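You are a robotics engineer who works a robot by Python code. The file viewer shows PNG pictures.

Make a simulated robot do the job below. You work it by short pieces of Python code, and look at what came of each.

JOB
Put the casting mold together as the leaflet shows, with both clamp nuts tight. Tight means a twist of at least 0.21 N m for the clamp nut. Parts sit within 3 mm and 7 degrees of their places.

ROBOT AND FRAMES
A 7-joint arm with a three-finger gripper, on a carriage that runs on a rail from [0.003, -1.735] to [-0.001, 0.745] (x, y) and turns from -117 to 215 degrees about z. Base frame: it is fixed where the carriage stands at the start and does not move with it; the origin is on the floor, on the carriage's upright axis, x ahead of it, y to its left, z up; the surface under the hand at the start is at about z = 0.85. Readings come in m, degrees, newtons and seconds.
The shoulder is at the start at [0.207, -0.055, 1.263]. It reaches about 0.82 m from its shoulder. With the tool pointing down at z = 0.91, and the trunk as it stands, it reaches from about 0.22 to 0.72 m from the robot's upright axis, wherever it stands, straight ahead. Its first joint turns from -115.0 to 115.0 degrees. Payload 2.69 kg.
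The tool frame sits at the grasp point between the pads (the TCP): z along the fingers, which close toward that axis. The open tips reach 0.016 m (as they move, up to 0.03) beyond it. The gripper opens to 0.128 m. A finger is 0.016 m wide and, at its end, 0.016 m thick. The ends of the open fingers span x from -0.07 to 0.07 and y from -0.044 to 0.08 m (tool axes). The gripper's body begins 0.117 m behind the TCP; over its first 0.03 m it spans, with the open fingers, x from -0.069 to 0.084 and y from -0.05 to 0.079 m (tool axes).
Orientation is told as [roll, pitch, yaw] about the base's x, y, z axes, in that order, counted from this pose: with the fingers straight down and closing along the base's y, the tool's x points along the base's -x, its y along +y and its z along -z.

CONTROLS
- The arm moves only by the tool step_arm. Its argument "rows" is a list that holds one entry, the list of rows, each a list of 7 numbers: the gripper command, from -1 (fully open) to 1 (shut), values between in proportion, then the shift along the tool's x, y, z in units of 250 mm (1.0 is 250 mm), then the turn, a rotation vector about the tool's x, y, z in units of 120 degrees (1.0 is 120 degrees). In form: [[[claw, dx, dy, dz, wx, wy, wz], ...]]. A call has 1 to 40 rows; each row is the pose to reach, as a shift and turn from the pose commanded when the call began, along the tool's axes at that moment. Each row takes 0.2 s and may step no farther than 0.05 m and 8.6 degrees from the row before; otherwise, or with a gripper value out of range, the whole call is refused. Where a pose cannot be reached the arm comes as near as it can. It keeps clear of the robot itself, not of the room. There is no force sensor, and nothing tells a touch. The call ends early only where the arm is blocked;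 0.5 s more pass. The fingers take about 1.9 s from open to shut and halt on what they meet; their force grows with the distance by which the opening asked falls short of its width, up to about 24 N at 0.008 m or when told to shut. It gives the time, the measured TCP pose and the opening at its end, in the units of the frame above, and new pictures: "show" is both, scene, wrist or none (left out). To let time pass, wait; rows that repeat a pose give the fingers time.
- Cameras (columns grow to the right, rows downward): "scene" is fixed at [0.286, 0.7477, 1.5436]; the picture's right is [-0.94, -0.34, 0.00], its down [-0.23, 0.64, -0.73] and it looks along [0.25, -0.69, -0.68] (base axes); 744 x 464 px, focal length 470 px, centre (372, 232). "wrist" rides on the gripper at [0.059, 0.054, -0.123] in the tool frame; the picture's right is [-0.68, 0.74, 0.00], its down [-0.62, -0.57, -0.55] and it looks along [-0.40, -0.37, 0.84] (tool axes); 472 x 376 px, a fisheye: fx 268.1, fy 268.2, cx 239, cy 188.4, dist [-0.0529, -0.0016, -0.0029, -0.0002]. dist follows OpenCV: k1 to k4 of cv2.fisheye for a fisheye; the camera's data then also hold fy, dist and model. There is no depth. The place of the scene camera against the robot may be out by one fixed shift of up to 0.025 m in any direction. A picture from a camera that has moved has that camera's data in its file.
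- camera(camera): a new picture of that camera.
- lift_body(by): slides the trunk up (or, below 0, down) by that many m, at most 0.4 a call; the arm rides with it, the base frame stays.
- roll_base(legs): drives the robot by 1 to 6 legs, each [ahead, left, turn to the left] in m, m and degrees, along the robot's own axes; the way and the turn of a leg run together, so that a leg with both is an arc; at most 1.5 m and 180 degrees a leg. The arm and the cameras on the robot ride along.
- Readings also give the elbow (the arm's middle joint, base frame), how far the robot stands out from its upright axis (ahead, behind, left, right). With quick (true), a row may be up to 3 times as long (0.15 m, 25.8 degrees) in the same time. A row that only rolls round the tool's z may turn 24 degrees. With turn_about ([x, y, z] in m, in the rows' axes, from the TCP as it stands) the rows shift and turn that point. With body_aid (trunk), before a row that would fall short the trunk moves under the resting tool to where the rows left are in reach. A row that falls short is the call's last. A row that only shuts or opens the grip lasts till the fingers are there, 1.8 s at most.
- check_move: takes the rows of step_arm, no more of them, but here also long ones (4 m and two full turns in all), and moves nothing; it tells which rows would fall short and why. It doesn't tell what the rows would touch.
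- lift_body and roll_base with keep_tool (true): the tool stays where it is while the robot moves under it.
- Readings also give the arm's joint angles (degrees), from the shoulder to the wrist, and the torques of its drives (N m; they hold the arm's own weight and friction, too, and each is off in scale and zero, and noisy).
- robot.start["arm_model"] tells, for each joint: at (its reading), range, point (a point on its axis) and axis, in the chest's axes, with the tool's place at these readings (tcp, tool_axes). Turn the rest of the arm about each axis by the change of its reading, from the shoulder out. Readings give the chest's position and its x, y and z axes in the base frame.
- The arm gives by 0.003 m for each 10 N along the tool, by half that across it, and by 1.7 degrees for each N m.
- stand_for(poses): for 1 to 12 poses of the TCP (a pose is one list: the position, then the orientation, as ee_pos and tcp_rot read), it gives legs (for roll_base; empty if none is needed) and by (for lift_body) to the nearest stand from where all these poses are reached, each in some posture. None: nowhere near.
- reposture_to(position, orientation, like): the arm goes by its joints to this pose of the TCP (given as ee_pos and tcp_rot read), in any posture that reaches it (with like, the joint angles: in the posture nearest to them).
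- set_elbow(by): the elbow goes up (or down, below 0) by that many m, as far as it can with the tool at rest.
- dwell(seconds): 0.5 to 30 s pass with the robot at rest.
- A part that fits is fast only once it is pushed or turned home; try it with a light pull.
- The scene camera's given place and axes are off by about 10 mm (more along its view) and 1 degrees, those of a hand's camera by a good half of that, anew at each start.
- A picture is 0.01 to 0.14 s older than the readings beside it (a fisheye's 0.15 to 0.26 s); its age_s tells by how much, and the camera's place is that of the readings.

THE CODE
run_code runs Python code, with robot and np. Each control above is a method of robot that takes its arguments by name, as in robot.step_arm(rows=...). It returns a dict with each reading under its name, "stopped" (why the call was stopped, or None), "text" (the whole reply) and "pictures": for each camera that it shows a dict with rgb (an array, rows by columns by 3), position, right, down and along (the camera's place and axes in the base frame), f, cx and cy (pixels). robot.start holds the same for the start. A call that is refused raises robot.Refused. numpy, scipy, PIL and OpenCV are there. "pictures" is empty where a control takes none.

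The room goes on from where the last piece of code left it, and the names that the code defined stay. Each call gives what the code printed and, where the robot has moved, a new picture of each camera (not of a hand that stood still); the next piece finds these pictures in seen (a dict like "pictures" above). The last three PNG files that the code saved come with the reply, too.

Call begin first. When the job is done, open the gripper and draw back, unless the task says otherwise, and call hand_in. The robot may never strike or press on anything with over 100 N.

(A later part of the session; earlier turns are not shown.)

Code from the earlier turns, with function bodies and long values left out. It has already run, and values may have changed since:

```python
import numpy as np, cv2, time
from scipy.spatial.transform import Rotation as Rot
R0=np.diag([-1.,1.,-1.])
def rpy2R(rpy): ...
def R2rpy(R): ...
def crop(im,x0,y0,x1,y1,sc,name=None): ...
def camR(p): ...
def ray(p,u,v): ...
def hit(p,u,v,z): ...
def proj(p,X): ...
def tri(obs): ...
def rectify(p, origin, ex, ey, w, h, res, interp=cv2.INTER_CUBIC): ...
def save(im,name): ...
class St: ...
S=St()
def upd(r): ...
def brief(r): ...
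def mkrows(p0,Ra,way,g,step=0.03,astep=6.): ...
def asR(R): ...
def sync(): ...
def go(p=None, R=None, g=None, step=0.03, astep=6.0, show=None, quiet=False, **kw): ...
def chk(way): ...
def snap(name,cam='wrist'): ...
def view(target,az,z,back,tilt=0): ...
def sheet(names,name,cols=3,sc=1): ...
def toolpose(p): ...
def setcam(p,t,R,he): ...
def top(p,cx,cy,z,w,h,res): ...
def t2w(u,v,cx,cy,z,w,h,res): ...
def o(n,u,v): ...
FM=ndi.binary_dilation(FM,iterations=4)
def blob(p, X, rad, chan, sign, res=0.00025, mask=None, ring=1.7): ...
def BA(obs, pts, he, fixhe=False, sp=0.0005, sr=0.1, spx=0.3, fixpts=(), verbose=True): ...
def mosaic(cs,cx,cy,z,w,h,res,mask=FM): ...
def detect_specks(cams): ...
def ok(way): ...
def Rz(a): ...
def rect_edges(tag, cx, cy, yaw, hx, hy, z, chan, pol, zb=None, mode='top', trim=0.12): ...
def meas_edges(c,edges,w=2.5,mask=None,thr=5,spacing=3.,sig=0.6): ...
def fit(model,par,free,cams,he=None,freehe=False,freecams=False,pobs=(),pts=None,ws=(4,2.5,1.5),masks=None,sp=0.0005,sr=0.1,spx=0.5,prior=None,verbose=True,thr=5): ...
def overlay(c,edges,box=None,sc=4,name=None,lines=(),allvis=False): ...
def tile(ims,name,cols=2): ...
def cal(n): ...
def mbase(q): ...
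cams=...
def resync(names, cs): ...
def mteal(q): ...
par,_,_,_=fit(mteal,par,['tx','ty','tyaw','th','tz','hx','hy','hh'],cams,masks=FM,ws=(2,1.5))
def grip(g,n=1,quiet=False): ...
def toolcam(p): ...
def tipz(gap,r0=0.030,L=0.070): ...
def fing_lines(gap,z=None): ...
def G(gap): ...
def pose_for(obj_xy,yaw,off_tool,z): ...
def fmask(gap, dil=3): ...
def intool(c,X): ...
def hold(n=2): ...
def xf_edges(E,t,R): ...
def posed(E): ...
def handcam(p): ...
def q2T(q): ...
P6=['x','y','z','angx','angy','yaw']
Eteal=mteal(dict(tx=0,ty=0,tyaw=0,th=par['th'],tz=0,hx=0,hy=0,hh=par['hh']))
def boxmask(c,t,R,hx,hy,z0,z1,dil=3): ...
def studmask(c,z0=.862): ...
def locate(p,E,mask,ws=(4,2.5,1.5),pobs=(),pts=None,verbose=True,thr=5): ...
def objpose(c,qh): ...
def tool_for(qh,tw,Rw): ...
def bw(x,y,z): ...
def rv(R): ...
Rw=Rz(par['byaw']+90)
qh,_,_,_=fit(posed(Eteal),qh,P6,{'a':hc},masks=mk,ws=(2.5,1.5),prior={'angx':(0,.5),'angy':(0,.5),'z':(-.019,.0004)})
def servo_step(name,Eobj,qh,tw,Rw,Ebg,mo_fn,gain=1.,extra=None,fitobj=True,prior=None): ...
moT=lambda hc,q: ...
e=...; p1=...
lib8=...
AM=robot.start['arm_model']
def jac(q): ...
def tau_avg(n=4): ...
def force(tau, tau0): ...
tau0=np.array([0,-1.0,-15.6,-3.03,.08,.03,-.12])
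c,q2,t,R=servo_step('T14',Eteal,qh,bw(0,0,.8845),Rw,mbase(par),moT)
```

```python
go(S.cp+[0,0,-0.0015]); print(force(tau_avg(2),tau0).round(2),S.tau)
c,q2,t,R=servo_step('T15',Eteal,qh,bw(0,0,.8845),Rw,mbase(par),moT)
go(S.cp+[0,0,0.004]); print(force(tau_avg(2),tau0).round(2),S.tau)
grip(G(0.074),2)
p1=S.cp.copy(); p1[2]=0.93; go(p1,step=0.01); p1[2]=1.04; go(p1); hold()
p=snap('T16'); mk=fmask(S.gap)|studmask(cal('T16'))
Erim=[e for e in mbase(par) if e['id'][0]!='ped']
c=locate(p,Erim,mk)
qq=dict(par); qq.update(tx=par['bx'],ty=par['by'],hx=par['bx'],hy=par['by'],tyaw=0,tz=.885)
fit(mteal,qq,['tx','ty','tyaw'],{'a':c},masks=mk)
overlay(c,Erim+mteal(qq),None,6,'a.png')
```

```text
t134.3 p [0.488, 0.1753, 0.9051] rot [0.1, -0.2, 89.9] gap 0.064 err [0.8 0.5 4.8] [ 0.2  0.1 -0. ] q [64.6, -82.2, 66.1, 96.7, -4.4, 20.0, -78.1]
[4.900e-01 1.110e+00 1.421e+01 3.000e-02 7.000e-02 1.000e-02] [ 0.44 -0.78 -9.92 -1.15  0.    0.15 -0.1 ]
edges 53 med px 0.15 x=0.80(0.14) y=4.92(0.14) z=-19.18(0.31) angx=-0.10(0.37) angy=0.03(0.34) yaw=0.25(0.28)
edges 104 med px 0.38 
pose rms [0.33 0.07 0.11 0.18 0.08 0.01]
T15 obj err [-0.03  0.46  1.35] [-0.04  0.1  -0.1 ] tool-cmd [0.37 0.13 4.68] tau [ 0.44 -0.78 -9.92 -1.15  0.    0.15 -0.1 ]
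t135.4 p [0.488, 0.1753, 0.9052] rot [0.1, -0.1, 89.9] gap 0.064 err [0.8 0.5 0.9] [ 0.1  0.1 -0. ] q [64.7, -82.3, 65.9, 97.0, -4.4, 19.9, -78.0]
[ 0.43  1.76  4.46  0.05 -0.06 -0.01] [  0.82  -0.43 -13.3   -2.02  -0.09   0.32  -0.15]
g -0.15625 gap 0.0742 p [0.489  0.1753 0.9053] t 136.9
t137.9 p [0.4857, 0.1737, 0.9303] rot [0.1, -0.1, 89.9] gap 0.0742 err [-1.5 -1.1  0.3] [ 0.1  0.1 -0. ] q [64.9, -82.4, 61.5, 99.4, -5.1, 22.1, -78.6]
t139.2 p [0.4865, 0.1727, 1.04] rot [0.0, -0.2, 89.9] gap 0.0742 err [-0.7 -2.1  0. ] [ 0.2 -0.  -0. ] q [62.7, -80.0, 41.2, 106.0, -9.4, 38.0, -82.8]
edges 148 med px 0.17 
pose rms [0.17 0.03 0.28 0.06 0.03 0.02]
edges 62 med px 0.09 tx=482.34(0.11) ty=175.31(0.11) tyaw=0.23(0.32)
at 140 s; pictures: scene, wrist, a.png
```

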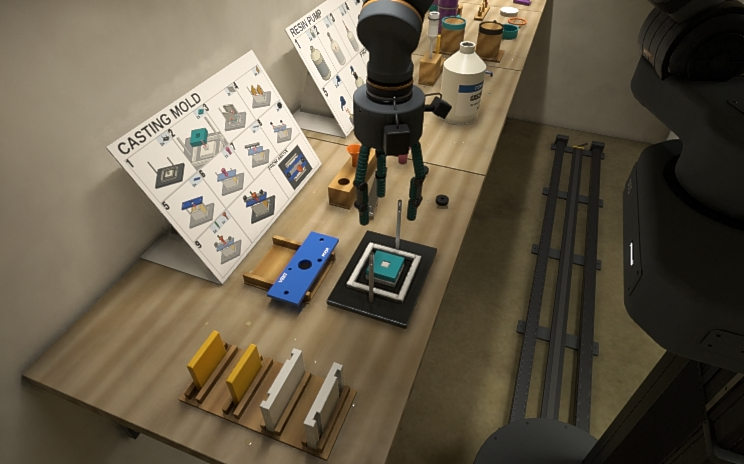

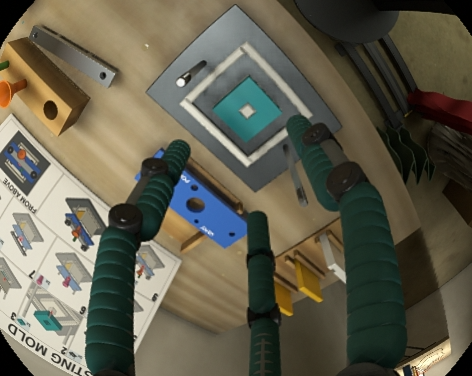

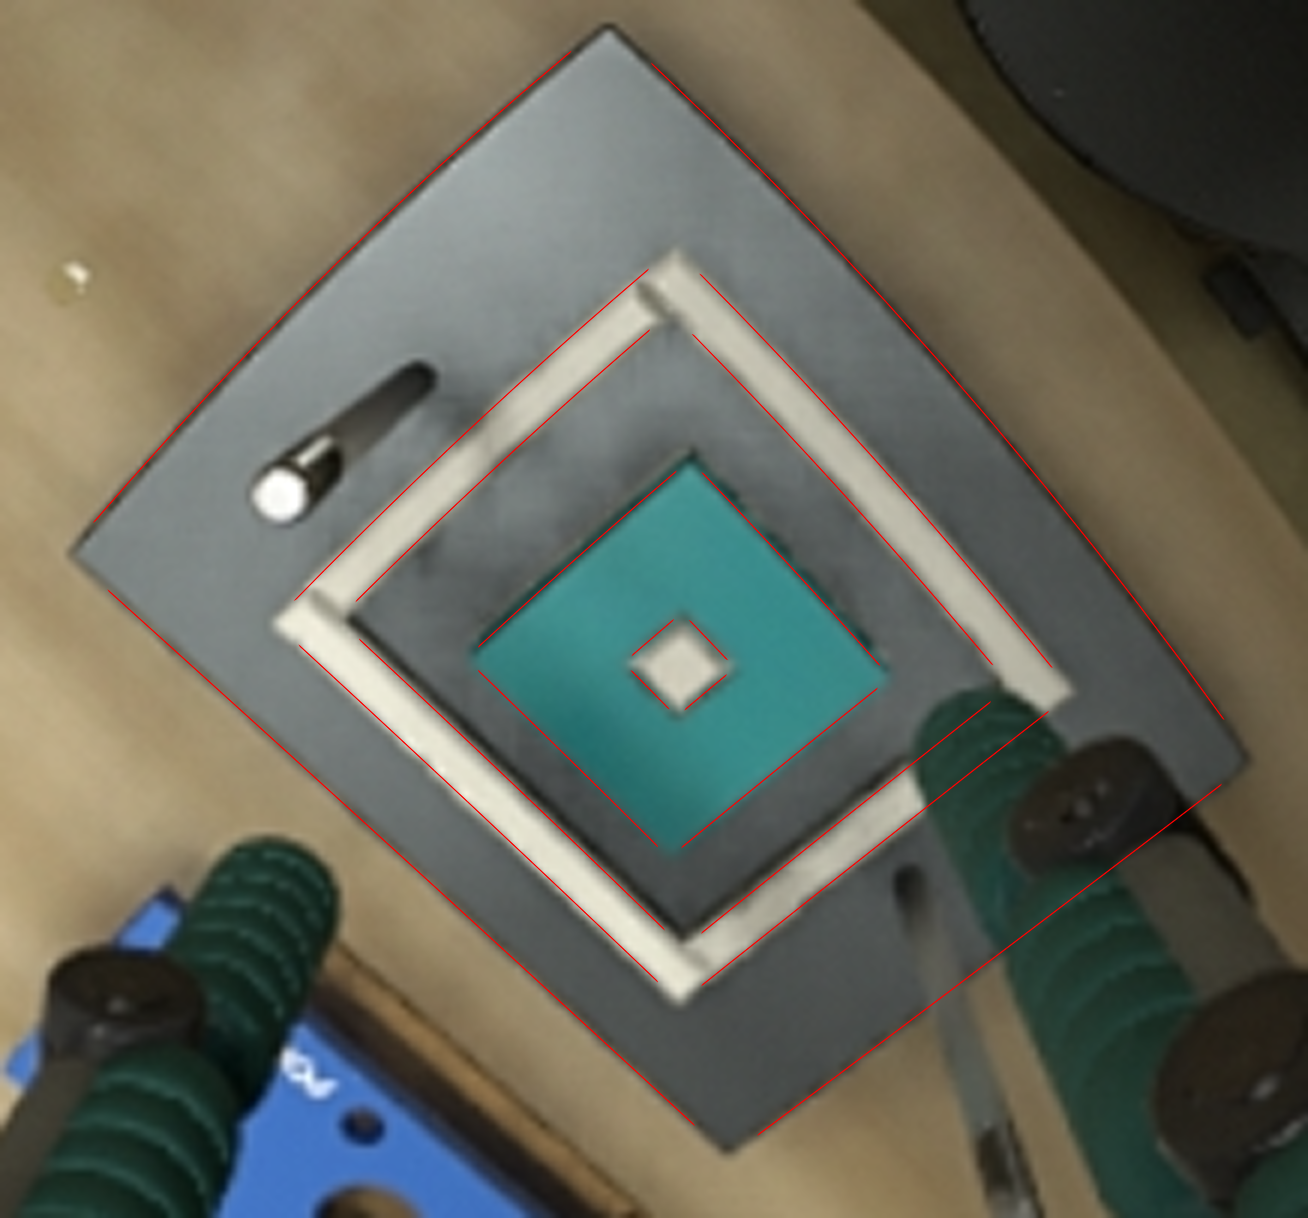

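```python
lib9=r'''
BLUE=(0,0.2,0.8)
def seg(tag,A,B,n,chan,pol=1,vis=0):
    return dict(id=tag,A=np.array(A,float),B=np.array(B,float),n=np.array(n,float),chan=chan,pol=pol,vis=vis)
def wall_edges(w,sides=False):
    # local frame: origin top centre, grooves face +x, length along y
    t,L,g0,g1,d=w['wt'],w['wl'],w['g0'],w['g1'],w['gd']; m=0.0012; E=[]
    E.append(seg('back',[-t,-L+m,0],[-t,L-m,0],[-1,0,0],BLUE))
    E.append(seg('front',[t,-g0+m,0],[t,g0-m,0],[1,0,0],BLUE))
    for s_ in (1,-1):
        E.append(seg(('fe',s_),[t,s_*(g1+m),0],[t,s_*(L-m),0],[1,0,0],BLUE))
        E.append(seg(('end',s_),[-t+m,s_*L,0],[t-m,s_*L,0],[0,s_,0],BLUE))
        E.append(seg(('gb',s_),[t-d,s_*(g0+m),0],[t-d,s_*(g1-m),0],[1,0,0],BLUE))
        E.append(seg(('gi',s_),[t-d+m*.7,s_*g0,0],[t-m*.7,s_*g0,0],[0,s_,0],BLUE))
        E.append(seg(('go',s_),[t-d+m*.7,s_*g1,0],[t-m*.7,s_*g1,0],[0,-s_,0],BLUE))
    return E
def tag(E,t): 
    return [dict(e,id=(t,e['id'])) for e in E]
YEL=(0.5,0.5,-1)
'''
open('lib9.py','w').write(lib9); exec(lib9)
def mwalls(q):
    E=wall_edges(q)
    return tag(xf_edges(E,np.array([q['ax'],q['ay'],q['wz']]),Rz(q['ayaw'])),'A')+tag(xf_edges(E,np.array([q['cx'],q['cy'],q['wz']]),Rz(q['cyaw'])),'C')
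W=dict(wt=.007,wl=.048,g0=.028,g1=.039,gd=.005,ax=.4665,ay=.4655,ayaw=180,cx=.5318,cy=.4655,cyaw=0,wz=.925)
ce={n:cams[n] for n in ['E0','E1','E2','E3','E4','E5','D2','C3','C9','C10','D5']}
W,_,_,_=fit(mwalls,W,list(W),ce,masks=FM,ws=(3,2,1.5),thr=4)
def myel(q):
    return rect_edges('Y1',q['y1x'],q['y1y'],q['y1yaw'],q['yt'],q['yl'],q['yz'],(0.5,.5,0),1)+rect_edges('Y2',q['y2x'],q['y2y'],q['y2yaw'],q['yt'],q['yl'],q['yz'],(0.5,.5,0),1)
def myel(q):
    return rect_edges('Y1',q['y1x'],q['y1y'],q['y1yaw'],q['yt'],q['yl'],q['yz'],YEL,1)+rect_edges('Y2',q['y2x'],q['y2y'],q['y2yaw'],q['yt'],q['yl'],q['yz'],YEL,1)
Y=dict(y1x=.5965,y1y=.4655,y1yaw=0,y2x=.6615,y2y=.4655,y2yaw=0,yt=.005,yl=.0325,yz=.925)
Y,_,_,_=fit(myel,Y,list(Y),ce,masks=FM,ws=(3,2,1.5),thr=4)
tile([overlay(cams[n],mwalls(W)+myel(Y),sc=5) for n in ['E2','E3']],'a.png',1)
crop(cams['E3']['rgb'],190,10,330,190,8,'b.png')
```

```text
edges 646 med px 0.22 wt=6.83(0.03) wl=47.90(0.07) g0=27.61(0.13) g1=39.28(0.13) gd=4.83(0.08) ax=466.78(0.04) ay=465.54(0.08) ayaw=180.25(0.08) cx=531.67(0.04) cy=465.87(0.07) cyaw=0.24(0.08) wz=925.57(0.08)
edges 407 med px 0.17 y1x=596.84(0.06) y1y=465.95(0.12) y1yaw=0.11(0.16) y2x=661.76(0.10) y2y=466.16(0.16) y2yaw=0.25(0.21) yt=5.00(0.04) yl=32.89(0.09) yz=924.58(0.13)
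at 140 s; pictures: a.png, b.png
```

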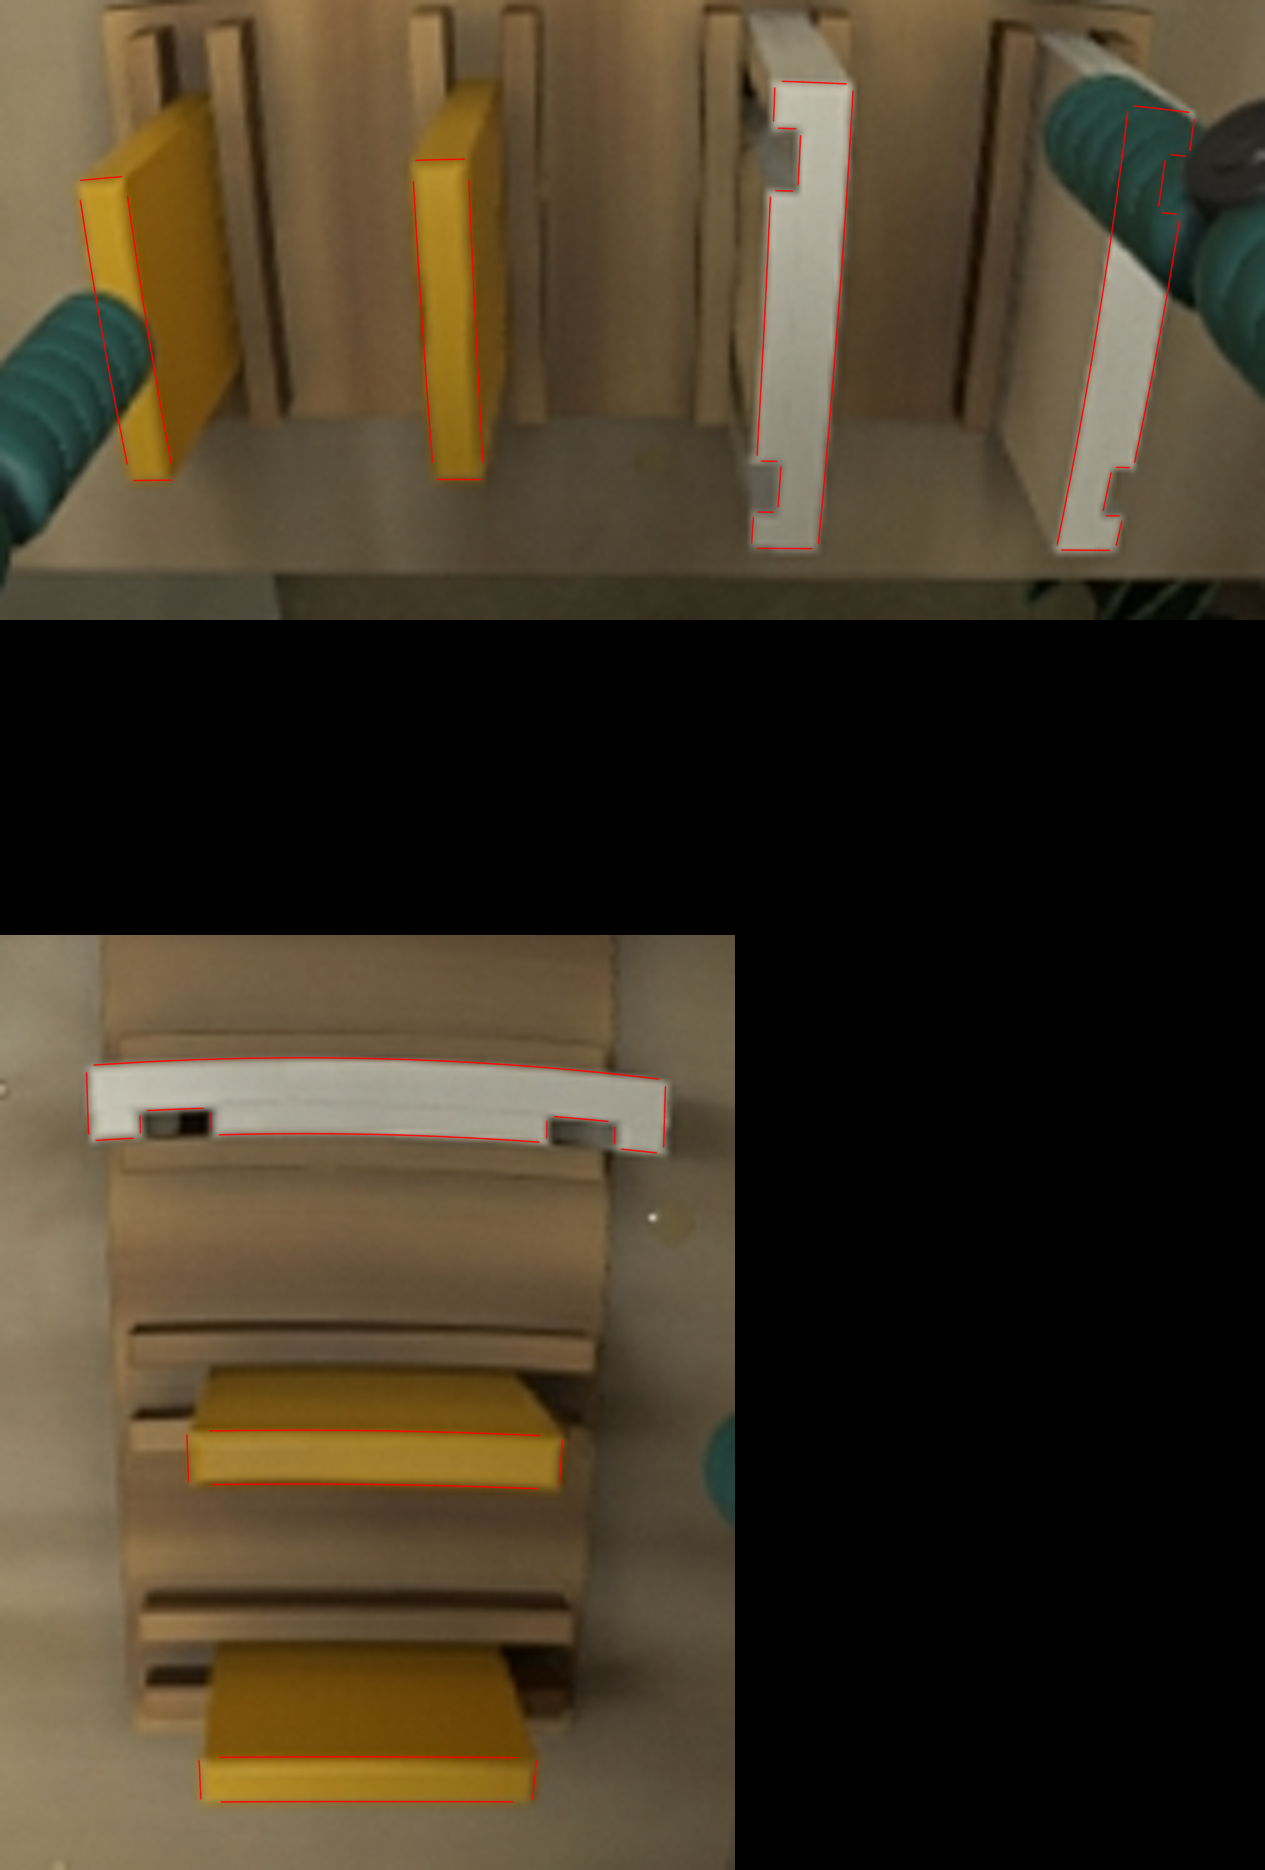

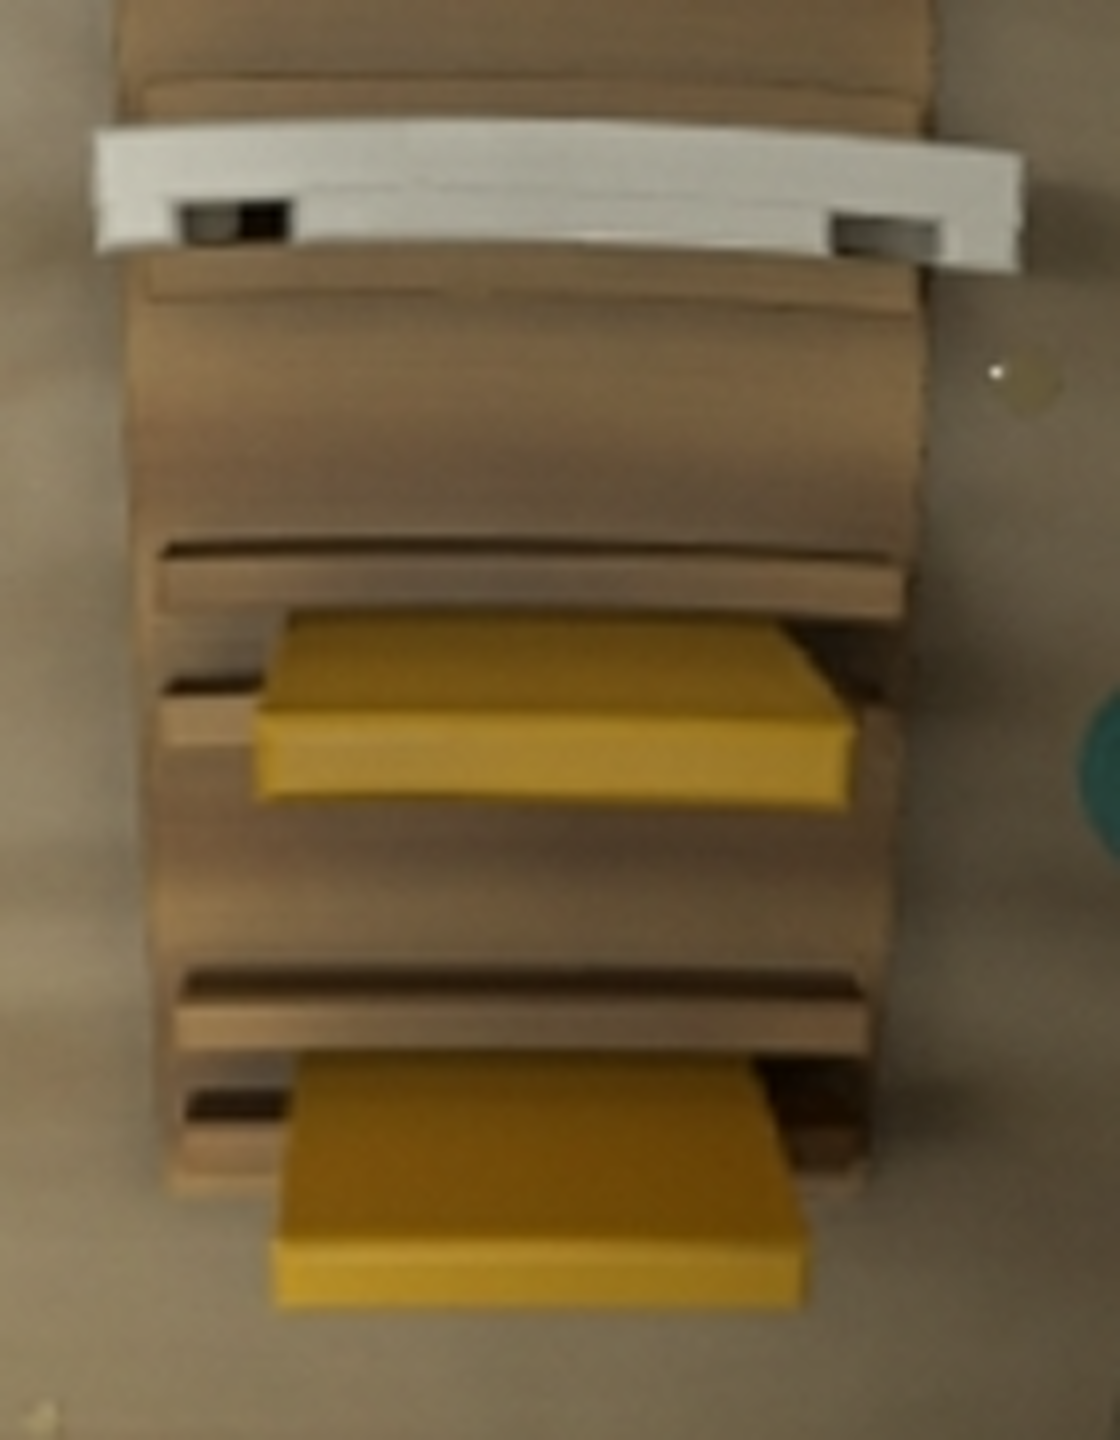

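```python
W.update(wt=.0069,wl=.048)
Ewall=wall_edges(W)
def find_obj(name,E,q0,free=('x','y','yaw'),ws=(4,2.5,1.5),thr=4,mask=None):
    snap(name); c=cal(name); mk=fmask(S.gap)
    if mask is not None: mk=mk|mask
    q,_,_,_=fit(posed(E),q0,list(free),{'a':c},masks=mk,ws=ws,thr=thr)
    t,R=q2T(q); Wd=c['TR']@R0.T
    th=Wd.T@(t-c['T']); print(name,'in hand',(th*1e3).round(1),'rel yaw',rv(Wd.T@R).round(1))
    return c,q,th
def Q(x,y,z,yaw): return dict(x=x,y=y,z=z,angx=0,angy=0,yaw=yaw)
qA=Q(W['ax'],W['ay'],W['wz'],W['ayaw'])
grip(G(0.048))
pW,RW=pose_for((qA['x'],qA['y']),90.25,(0,0.005),1.04)
go(pW,RW); pW[2]=0.975; go(pW); hold(4)
c,qA,th=find_obj('W1',Ewall,qA)
overlay(c,posed(Ewall)(qA),[100,40,400,290],4,'a.png')
```

```text
g 0.25 gap 0.0479 p [0.4868 0.1727 1.0396] t 140.4
t143.3 p [0.4717, 0.4652, 1.0395] rot [0.1, 0.2, 90.2] gap 0.0479 err [-0.1 -0.4 -0.5] [-0.2  0.1 -0.1] q [26.9, -77.8, 49.2, 85.4, -13.9, 53.1, -53.6]
t144.5 p [0.4722, 0.4653, 0.9769] rot [0.1, 0.2, 90.2] gap 0.0479 err [ 0.4 -0.3  1.9] [-0.2  0.1 -0.1] q [27.0, -78.0, 58.3, 84.2, -11.2, 43.8, -50.9]
edges 37 med px 0.06 x=468.23(0.08) y=465.13(0.16) yaw=180.27(0.19)
W1 in hand [ -0.5   4.2 -50.6] rel yaw [-0.2  0.  90. ]
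at 145 s; pictures: scene, wrist, a.png
```

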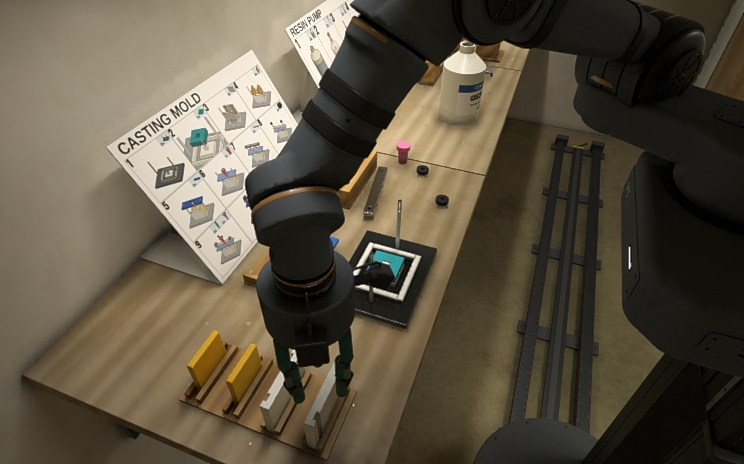

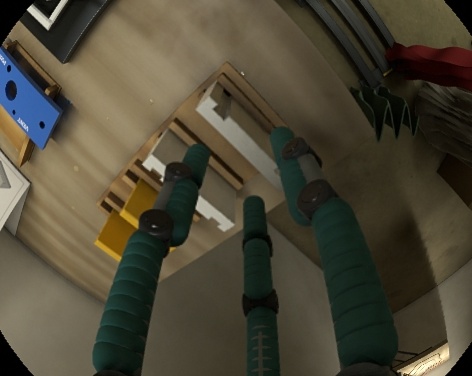

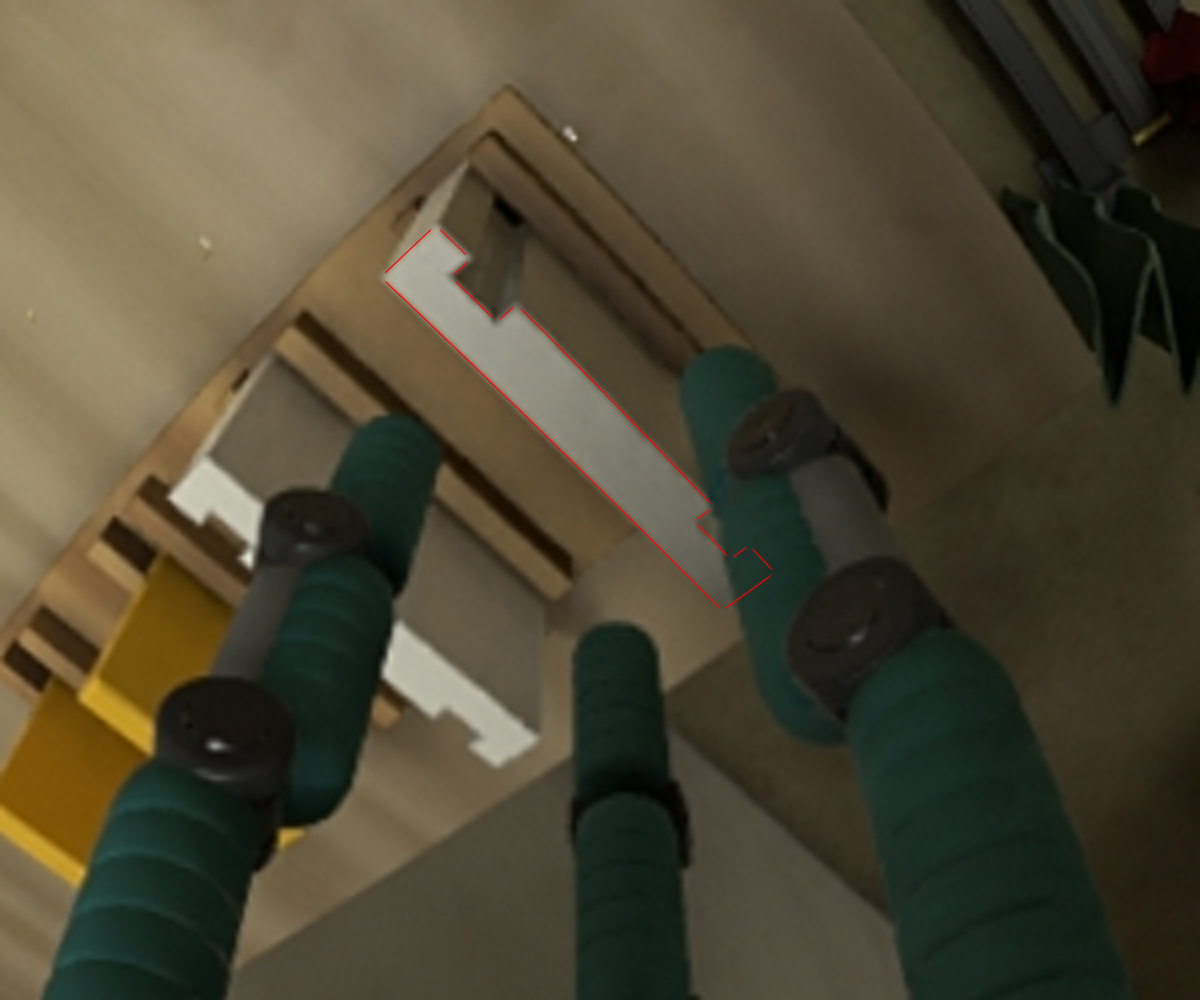

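```python
def hand2w(v): return S.cR@R0.T@np.array(v,float)
p1=S.cp.copy(); p1[2]=0.933; go(p1,step=0.012); hold()
c,qA,th=find_obj('W2',Ewall,qA)
e=th[:2]-[0,0.005]
if np.abs(e).max()<0.004:
    if np.abs(e).max()>0.0006: go(S.cp+hand2w([e[0],e[1],0])); hold()
    tau0=tau_avg(2)
    for gp in (0.036,0.028,0.024,0.020,0.012): grip(G(gp))
    print(force(tau_avg(2),tau0).round(2))
    snap('W3')
    p1=S.cp.copy(); p1[2]=0.96; go(p1,step=0.006); p1[2]=1.0; go(p1,step=0.015); hold()
    p=snap('W4'); hc=handcam(p); mk=fmask(S.gap)
    qh=Q(0,.005,-.0075,90)
    qh,_,_,_=fit(posed(Ewall),qh,P6,{'a':hc},masks=mk,ws=(4,2.5,1.5),prior={'angx':(0,1),'angy':(0,1),'z':(-.0075,.0007)},thr=4)
    hc['rgb']=(255*(hc['rgb']/255.)**0.7).astype(np.uint8)
    overlay(hc,posed(Ewall)(qh),[130,60,360,260],5,'a.png')
```

```text
t146.8 p [0.4722, 0.4658, 0.9314] rot [0.1, 0.2, 90.2] gap 0.0479 err [ 0.4  0.2 -1.6] [-0.2  0.1 -0.1] q [26.4, -77.3, 64.8, 82.3, -9.7, 38.4, -49.5]
edges 33 med px 0.15 x=468.13(0.09) y=465.96(0.12) yaw=180.22(0.20)
W2 in hand [-0.1  4.5 -6.5] rel yaw [-0.2  0.1 90. ]
g 0.4375 gap 0.0363 p [0.4723 0.4656 0.9315] t 148.4
g 0.5625 gap 0.028 p [0.4723 0.4656 0.9315] t 149.4
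g 0.625 gap 0.0242 p [0.4723 0.4657 0.9315] t 150.0
g 0.6875 gap 0.024 p [0.4724 0.4657 0.9314] t 150.6
g 0.8125 gap 0.0238 p [0.4723 0.4657 0.9314] t 151.2
[-0.01  0.15  0.62 -0.04  0.04 -0.  ]
t153.3 p [0.47, 0.4646, 0.9604] rot [0.0, 0.1, 90.2] gap 0.0238 err [-1.8 -1.   0.4] [-0.1 -0.  -0. ] q [26.5, -77.6, 60.3, 84.2, -10.6, 41.3, -50.1]
t154.2 p [0.4717, 0.4666, 0.9994] rot [0.0, 0.1, 90.2] gap 0.0238 err [-0.1  1.  -0.6] [-0.1 -0.  -0. ] q [26.1, -76.9, 54.4, 85.9, -11.9, 46.3, -51.7]
edges 26 med px 0.22 x=-0.09(0.18) y=4.47(0.29) z=-7.47(0.64) angx=0.26(0.95) angy=0.39(0.91) yaw=90.23(0.46)
at 155 s; pictures: scene, wrist, a.png
```

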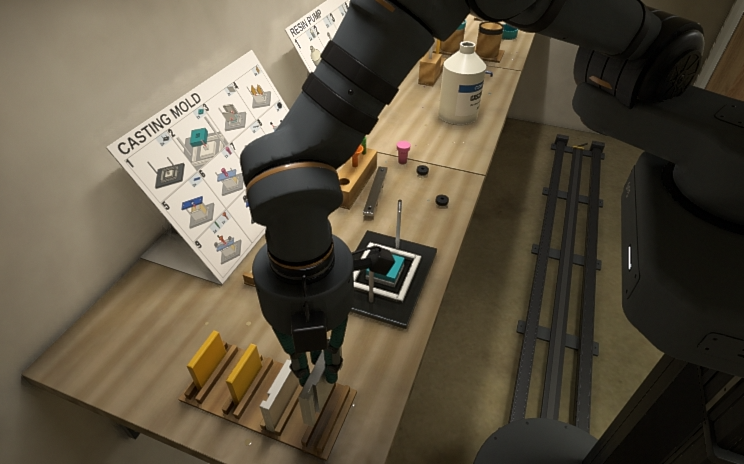

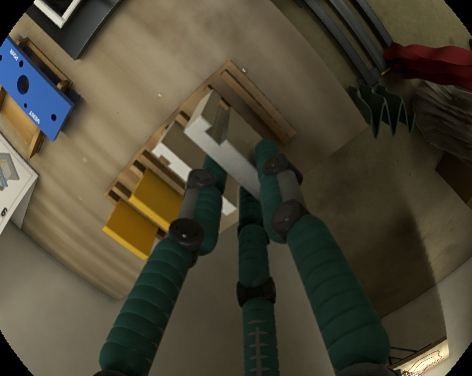

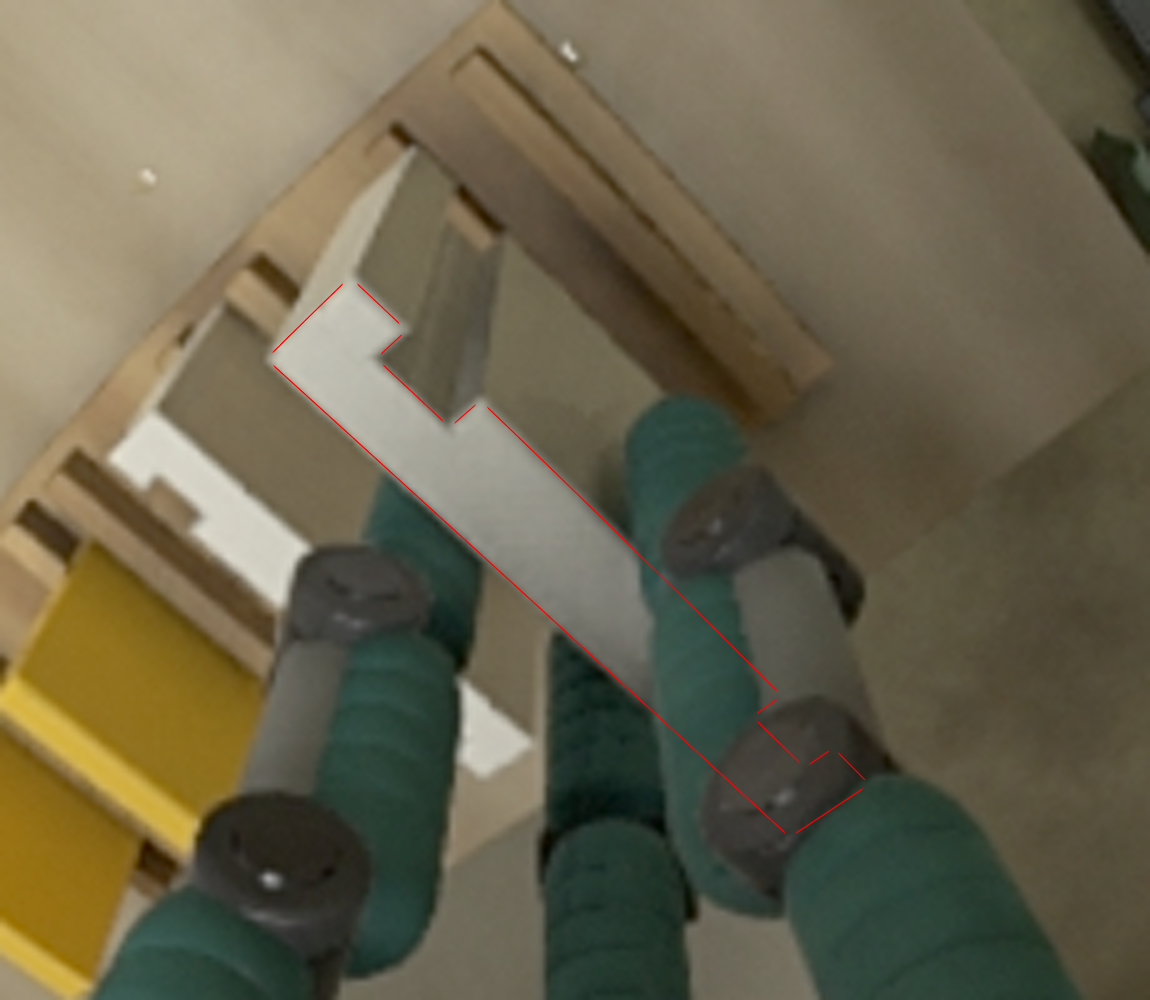

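```python
qh.update(angx=0,angy=0,z=-.0068,x=0,y=.0048,yaw=90.1)
t,R=q2T(qh)
for h in (.066,.068,.070,.072,.074):
    print(h,(proj(hc,t+R@[.007,.048,-h])-[130,60]+.5)*5-.5,(proj(hc,t+R@[.007,.028,-h])-[130,60]+.5)*5-.5)
p1=S.cp.copy(); p1[2]=1.09; go(p1)
Rw=Rz(par['byaw']+180)
pt,Rt=tool_for(qh,bw(.0356,0,1.083),Rw); go(pt,Rt)
pt,Rt=tool_for(qh,bw(.0356,0,0.975),Rw); go(pt,Rt,step=0.02); hold()
qq=dict(par); qq.update(tx=par['bx'],ty=par['by'],hx=par['bx'],hy=par['by'],tyaw=par['byaw'],tz=.8855)
Ebg1=Erim+mteal(qq)
moW=lambda hc,q: boxmask(hc,*q2T(q),.007,.048,-.072,0)
c,q2,t,R=servo_step('W5',Ewall,qh,bw(.0356,0,.975),Rw,Ebg1,moW)
def boxlines(t,R,hx,hy,z0,z1):
    C=[np.array([a*hx,b*hy,0]) for a,b in [(1,1),(1,-1),(-1,-1),(-1,1)]]; L=[]
    f=np.linspace(0,1,8)[:,None]
    for i in range(4):
        L.append((C[i]+(C[(i+1)%4]-C[i])*f+[0,0,z0])@R.T+t); L.append((C[i]+np.array([0,0,z0])+np.array([0,0,z1-z0])*f)@R.T+t)
    return L
overlay(c,Ebg1+xf_edges(Ewall,t,R),[110,10,370,240],5,'a.png',lines=boxlines(t,R,.007,.048,-.071,0))
```

```text
0.066 [416.57159139 147.47449188] [505.73474014 235.34491475]
0.068 [417.92512592 144.82449722] [506.2680941  231.92702053]
0.07 [419.25486277 142.22394012] [506.79234437 228.57094173]
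0.072 [420.561409   139.67147941] [507.30771399 225.2750672 ]
0.074 [421.84535175 137.16582094] [507.81441902 222.0378395 ]
t155.8 p [0.4721, 0.4661, 1.091] rot [0.0, 0.2, 90.2] gap 0.0238 err [0.3 0.5 1. ] [-0.2 -0.  -0. ] q [23.7, -74.3, 41.9, 85.5, -16.6, 61.8, -56.5]
t158.2 p [0.5241, 0.1743, 1.0896] rot [0.2, -0.1, 90.3] gap 0.0238 err [ 1.1 -1.1 -0.2] [0.1 0.2 0.2] q [54.3, -69.5, 36.0, 99.4, -13.6, 52.2, -89.1]
t159.9 p [0.5233, 0.1758, 0.9813] rot [0.2, 0.0, 90.3] gap 0.0238 err [ 0.3  0.4 -0.5] [-0.   0.2  0.2] q [55.6, -70.8, 51.9, 99.7, -8.4, 33.0, -83.5]
edges 25 med px 0.28 x=-0.05(0.13) y=4.75(0.25) z=-6.76(0.39) angx=0.05(0.49) angy=0.18(0.49) yaw=90.06(0.40)
edges 169 med px 0.22 
pose rms [0.59 0.88 0.95 0.16 0.01 0.01]
W5 obj err [ 1.12 -1.13 -2.03] [-0.19  0.05  0.12] tool-cmd [ 1.09 -1.05 -2.09] tau [ -0.19  -1.01 -15.28  -3.89   0.08   0.02  -0.06]
at 160 s; pictures: scene, wrist, a.png
```

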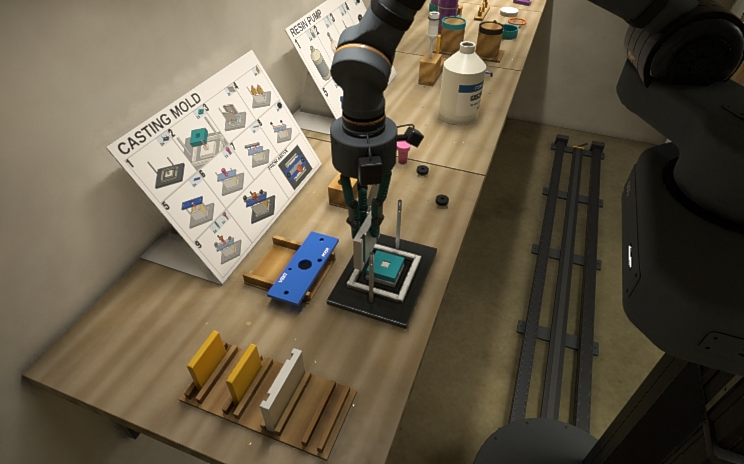

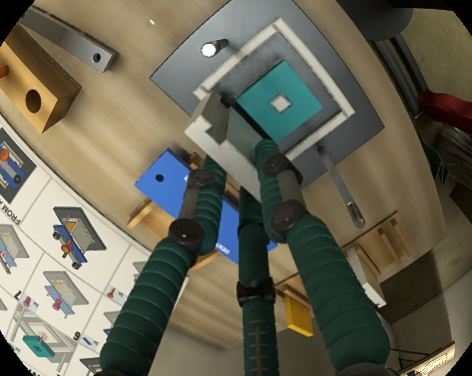

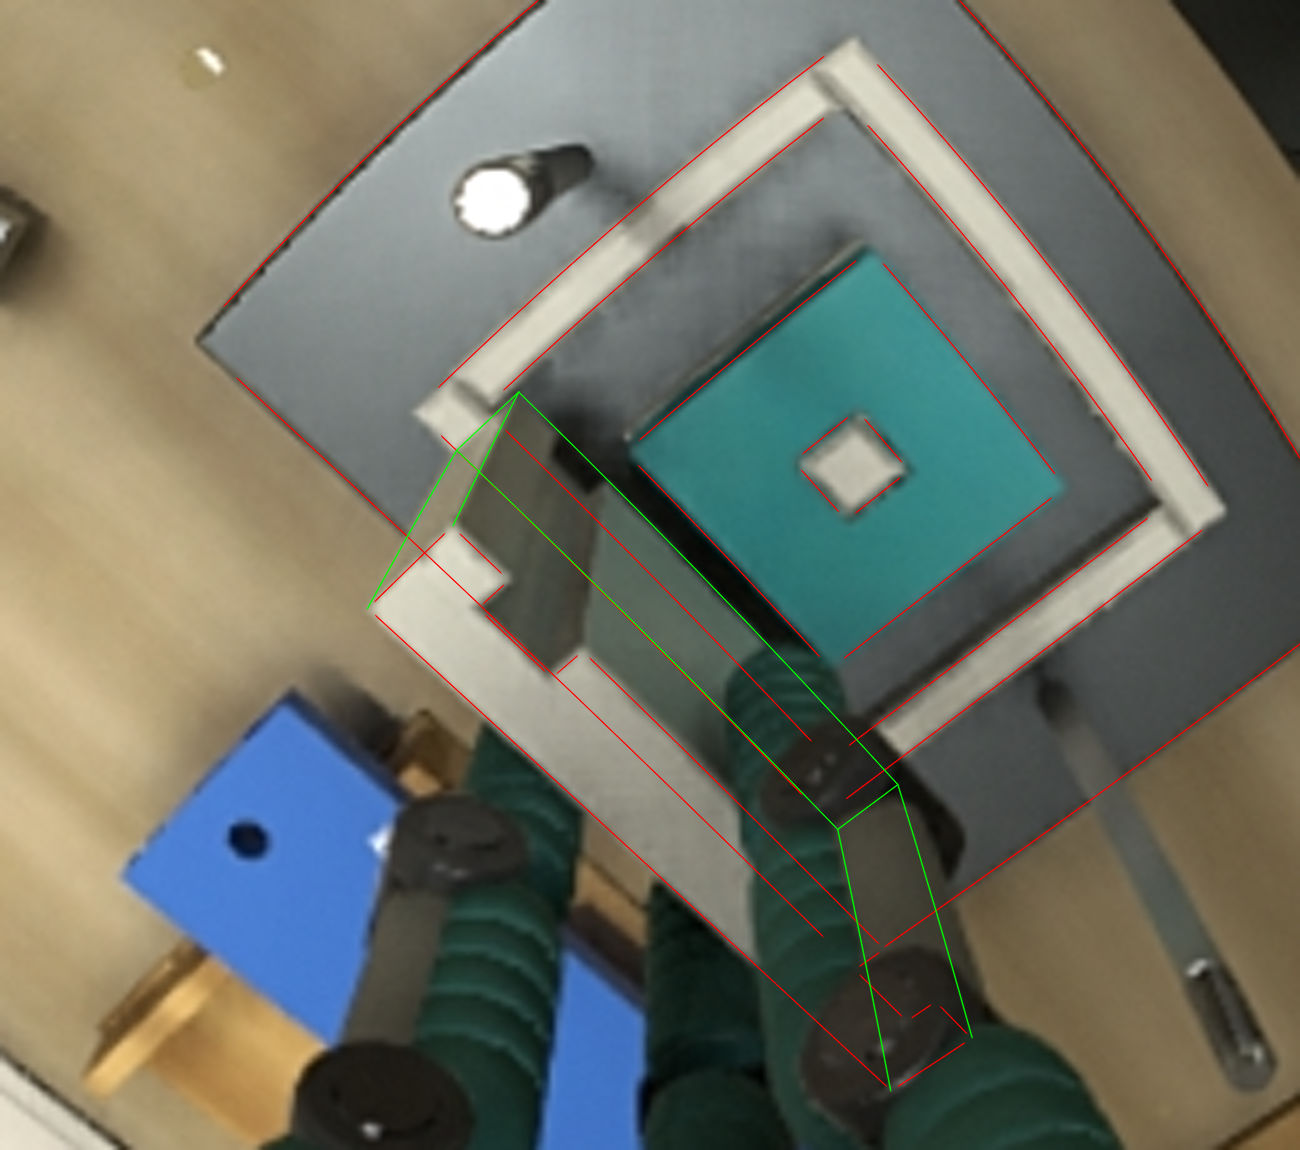

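```python
import io, contextlib
def quiet(f,*a,**k):
    with contextlib.redirect_stdout(io.StringIO()): return f(*a,**k)
CNT=[0]
def descend(zs,target,Rw,Eobj,qh,Ebg,mo,extra=None,gain=0.6,fmax=4.,tau0=None,fitobj=True,first=None):
    # zs: object heights; target(z)->world point
    e=np.zeros(3) if first is None else np.array(first); out=None
    for z in zs:
        pt,_=tool_for(qh,target(z),Rw)
        p1=S.cp.copy(); p1[:2]-=gain*np.clip(e[:2],-.002,.002); p1[2]=pt[2]+descend.dz
        r=go(p1,step=0.003,quiet=True); tau=tau_avg(2)
        if tau0 is None: tau0=tau
        CNT[0]+=1
        c,q2,t,R=quiet(servo_step,'X%d'%CNT[0],Eobj,qh,target(z),Rw,Ebg,mo,extra=extra,fitobj=fitobj)
        e=t-target(z); F=force(tau,tau0); out=(c,q2,t,R)
        print('z%.4f'%z,'err',(e*1e3).round(1),'rot',rv(R@Rw.T).round(1),'F',F[:3].round(1),'lag',round((S.p[2]-S.cp[2])*1e3,1),'inhand',[round(q2[k]*1e3,1) for k in 'xyz'],round(q2['yaw'],1))
        if r['stopped'] or F[2]>fmax or np.hypot(F[0],F[1])>2*fmax: print('contact'); break
    descend.tau0=tau0; descend.e=e
    return out
descend.dz=0
tgt=lambda z: bw(.0358,0,z)
c,q2,t,R=descend([.966,.961,.959,.956,.953,.950,.947],tgt,Rw,Ewall,qh,Ebg1,moW,first=[.0005,-.0005,0])
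overlay(c,Ebg1+xf_edges(Ewall,t,R),[110,10,370,240],5,'a.png',lines=boxlines(t,R,.007,.048,-.070,0))
```

```text
z0.9660 err [ 0.  -0.1 -1. ] rot [-0.2  0.1  0.5] F [0. 0. 0.] lag -1.0 inhand [np.float64(-0.1), np.float64(4.8), np.float64(-6.8)] 90.4
z0.9610 err [-0.1 -0.2 -0.5] rot [-0.2  0.   0.2] F [-0.5 -0.1  0.6] lag -0.1 inhand [np.float64(-0.0), np.float64(4.8), np.float64(-6.7)] 90.2
z0.9590 err [-0.1 -0.2 -0.9] rot [-0.2  0.   0.4] F [-0.1  0.2  0.1] lag -1.0 inhand [np.float64(-0.1), np.float64(4.9), np.float64(-6.8)] 90.4
z0.9560 err [-0.3  0.8 -0.5] rot [-0.2  0.1  0.6] F [-0.2 -0.2  0.3] lag 0.4 inhand [np.float64(-0.1), np.float64(5.0), np.float64(-6.8)] 90.6
z0.9530 err [ 0.3 -0.2 -0.4] rot [-0.2  0.   0.4] F [ 0.1  0.1 -0.1] lag -0.8 inhand [np.float64(-0.1), np.float64(4.9), np.float64(-6.8)] 90.3
z0.9500 err [ 0.3 -0.4 -0. ] rot [-0.2 -0.   0.2] F [0.2 0.1 0.2] lag 0.3 inhand [np.float64(-0.1), np.float64(4.9), np.float64(-6.7)] 90.2
z0.9470 err [-0.   0.5 -0.1] rot [-0.2 -0.   0.4] F [0.2 0.1 0.4] lag 0.4 inhand [np.float64(-0.1), np.float64(4.9), np.float64(-6.8)] 90.4
at 170 s; pictures: scene, wrist, a.png
```

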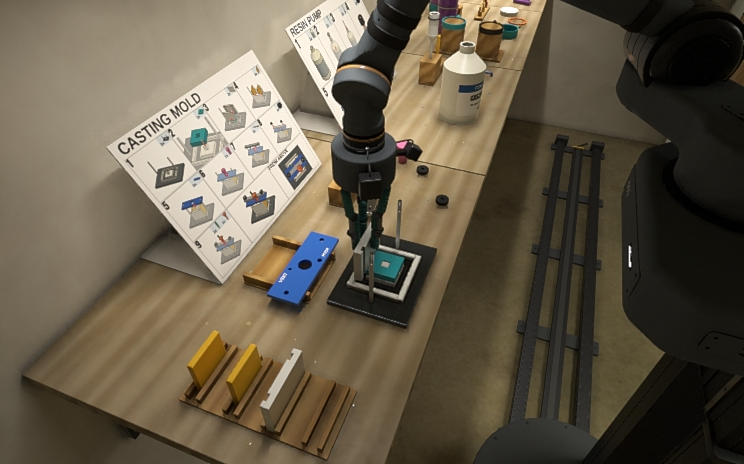

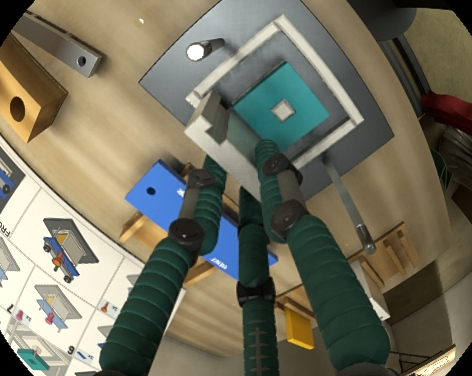

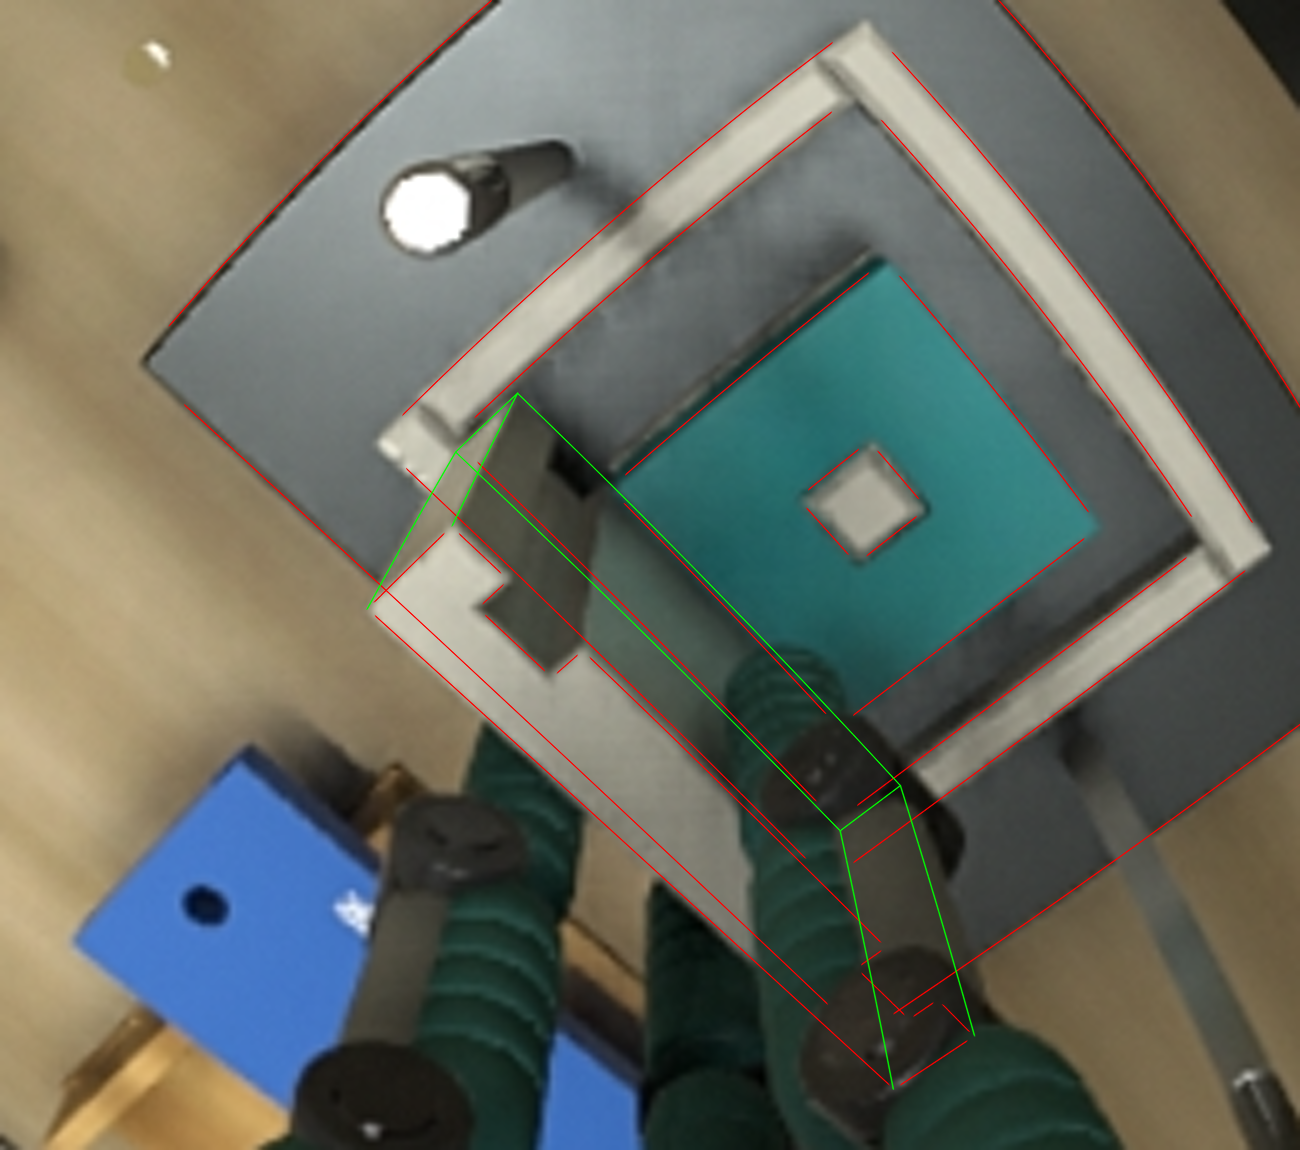

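```python
tgt=lambda z: bw(.0356,0,z)
c,q2,t,R=descend([.9445,.942,.940,.938,.936,.934,.9325,.931,.9295],tgt,Rw,Ewall,qh,Ebg1,moW,first=descend.e,tau0=descend.tau0)
overlay(c,Ebg1+xf_edges(Ewall,t,R),[110,10,370,240],5,'a.png',lines=boxlines(t,R,.007,.048,-.070,0))
```

```text
z0.9445 err [ 0.5 -0.5 -0.6] rot [-0.3  0.   0.4] F [ 0.1  0.2 -0.4] lag -0.1 inhand [np.float64(-0.1), np.float64(4.9), np.float64(-6.8)] 90.3
z0.9420 err [-0.8  0.  -0.3] rot [-0.2 -0.   0.3] F [ 0.1  0.2 -0.6] lag 0.1 inhand [np.float64(-0.1), np.float64(4.9), np.float64(-6.8)] 90.3
z0.9400 err [-0.3 -1.   0.4] rot [-0.2  0.   0.3] F [0.2 0.3 0.1] lag 1.3 inhand [np.float64(-0.1), np.float64(4.9), np.float64(-6.8)] 90.3
z0.9380 err [-0.4  0.1  0.1] rot [-0.2  0.   0.3] F [0.8 0.4 0.7] lag 0.8 inhand [np.float64(-0.1), np.float64(4.9), np.float64(-6.8)] 90.3
z0.9360 err [ 0.4  0.3 -0.1] rot [-0.2  0.1  0.3] F [-0.5  0.2  0.6] lag 0.4 inhand [np.float64(-0.1), np.float64(4.9), np.float64(-6.8)] 90.3
z0.9340 err [ 0.4  0.2 -0.2] rot [-0.2  0.2  0.2] F [-0.1  0.2  0. ] lag 1.3 inhand [np.float64(-0.1), np.float64(4.9), np.float64(-6.8)] 90.2
z0.9325 err [-0.1 -0.  -0.1] rot [-0.2  0.   0.2] F [0.2 0.6 1.4] lag 0.0 inhand [np.float64(-0.1), np.float64(4.9), np.float64(-6.7)] 90.2
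z0.9310 err [ 0.  -0.   1.3] rot [-0.2  0.   0.1] F [0.5 0.  3.5] lag 1.5 inhand [np.float64(-0.1), np.float64(4.7), np.float64(-6.7)] 90.1
z0.9295 err [-0.   0.   2.8] rot [-0.2  0.   0.1] F [-0.1  0.1  8. ] lag 2.9 inhand [np.float64(-0.1), np.float64(4.8), np.float64(-6.7)] 90.1
contact
at 180 s; pictures: scene, wrist, a.png
```

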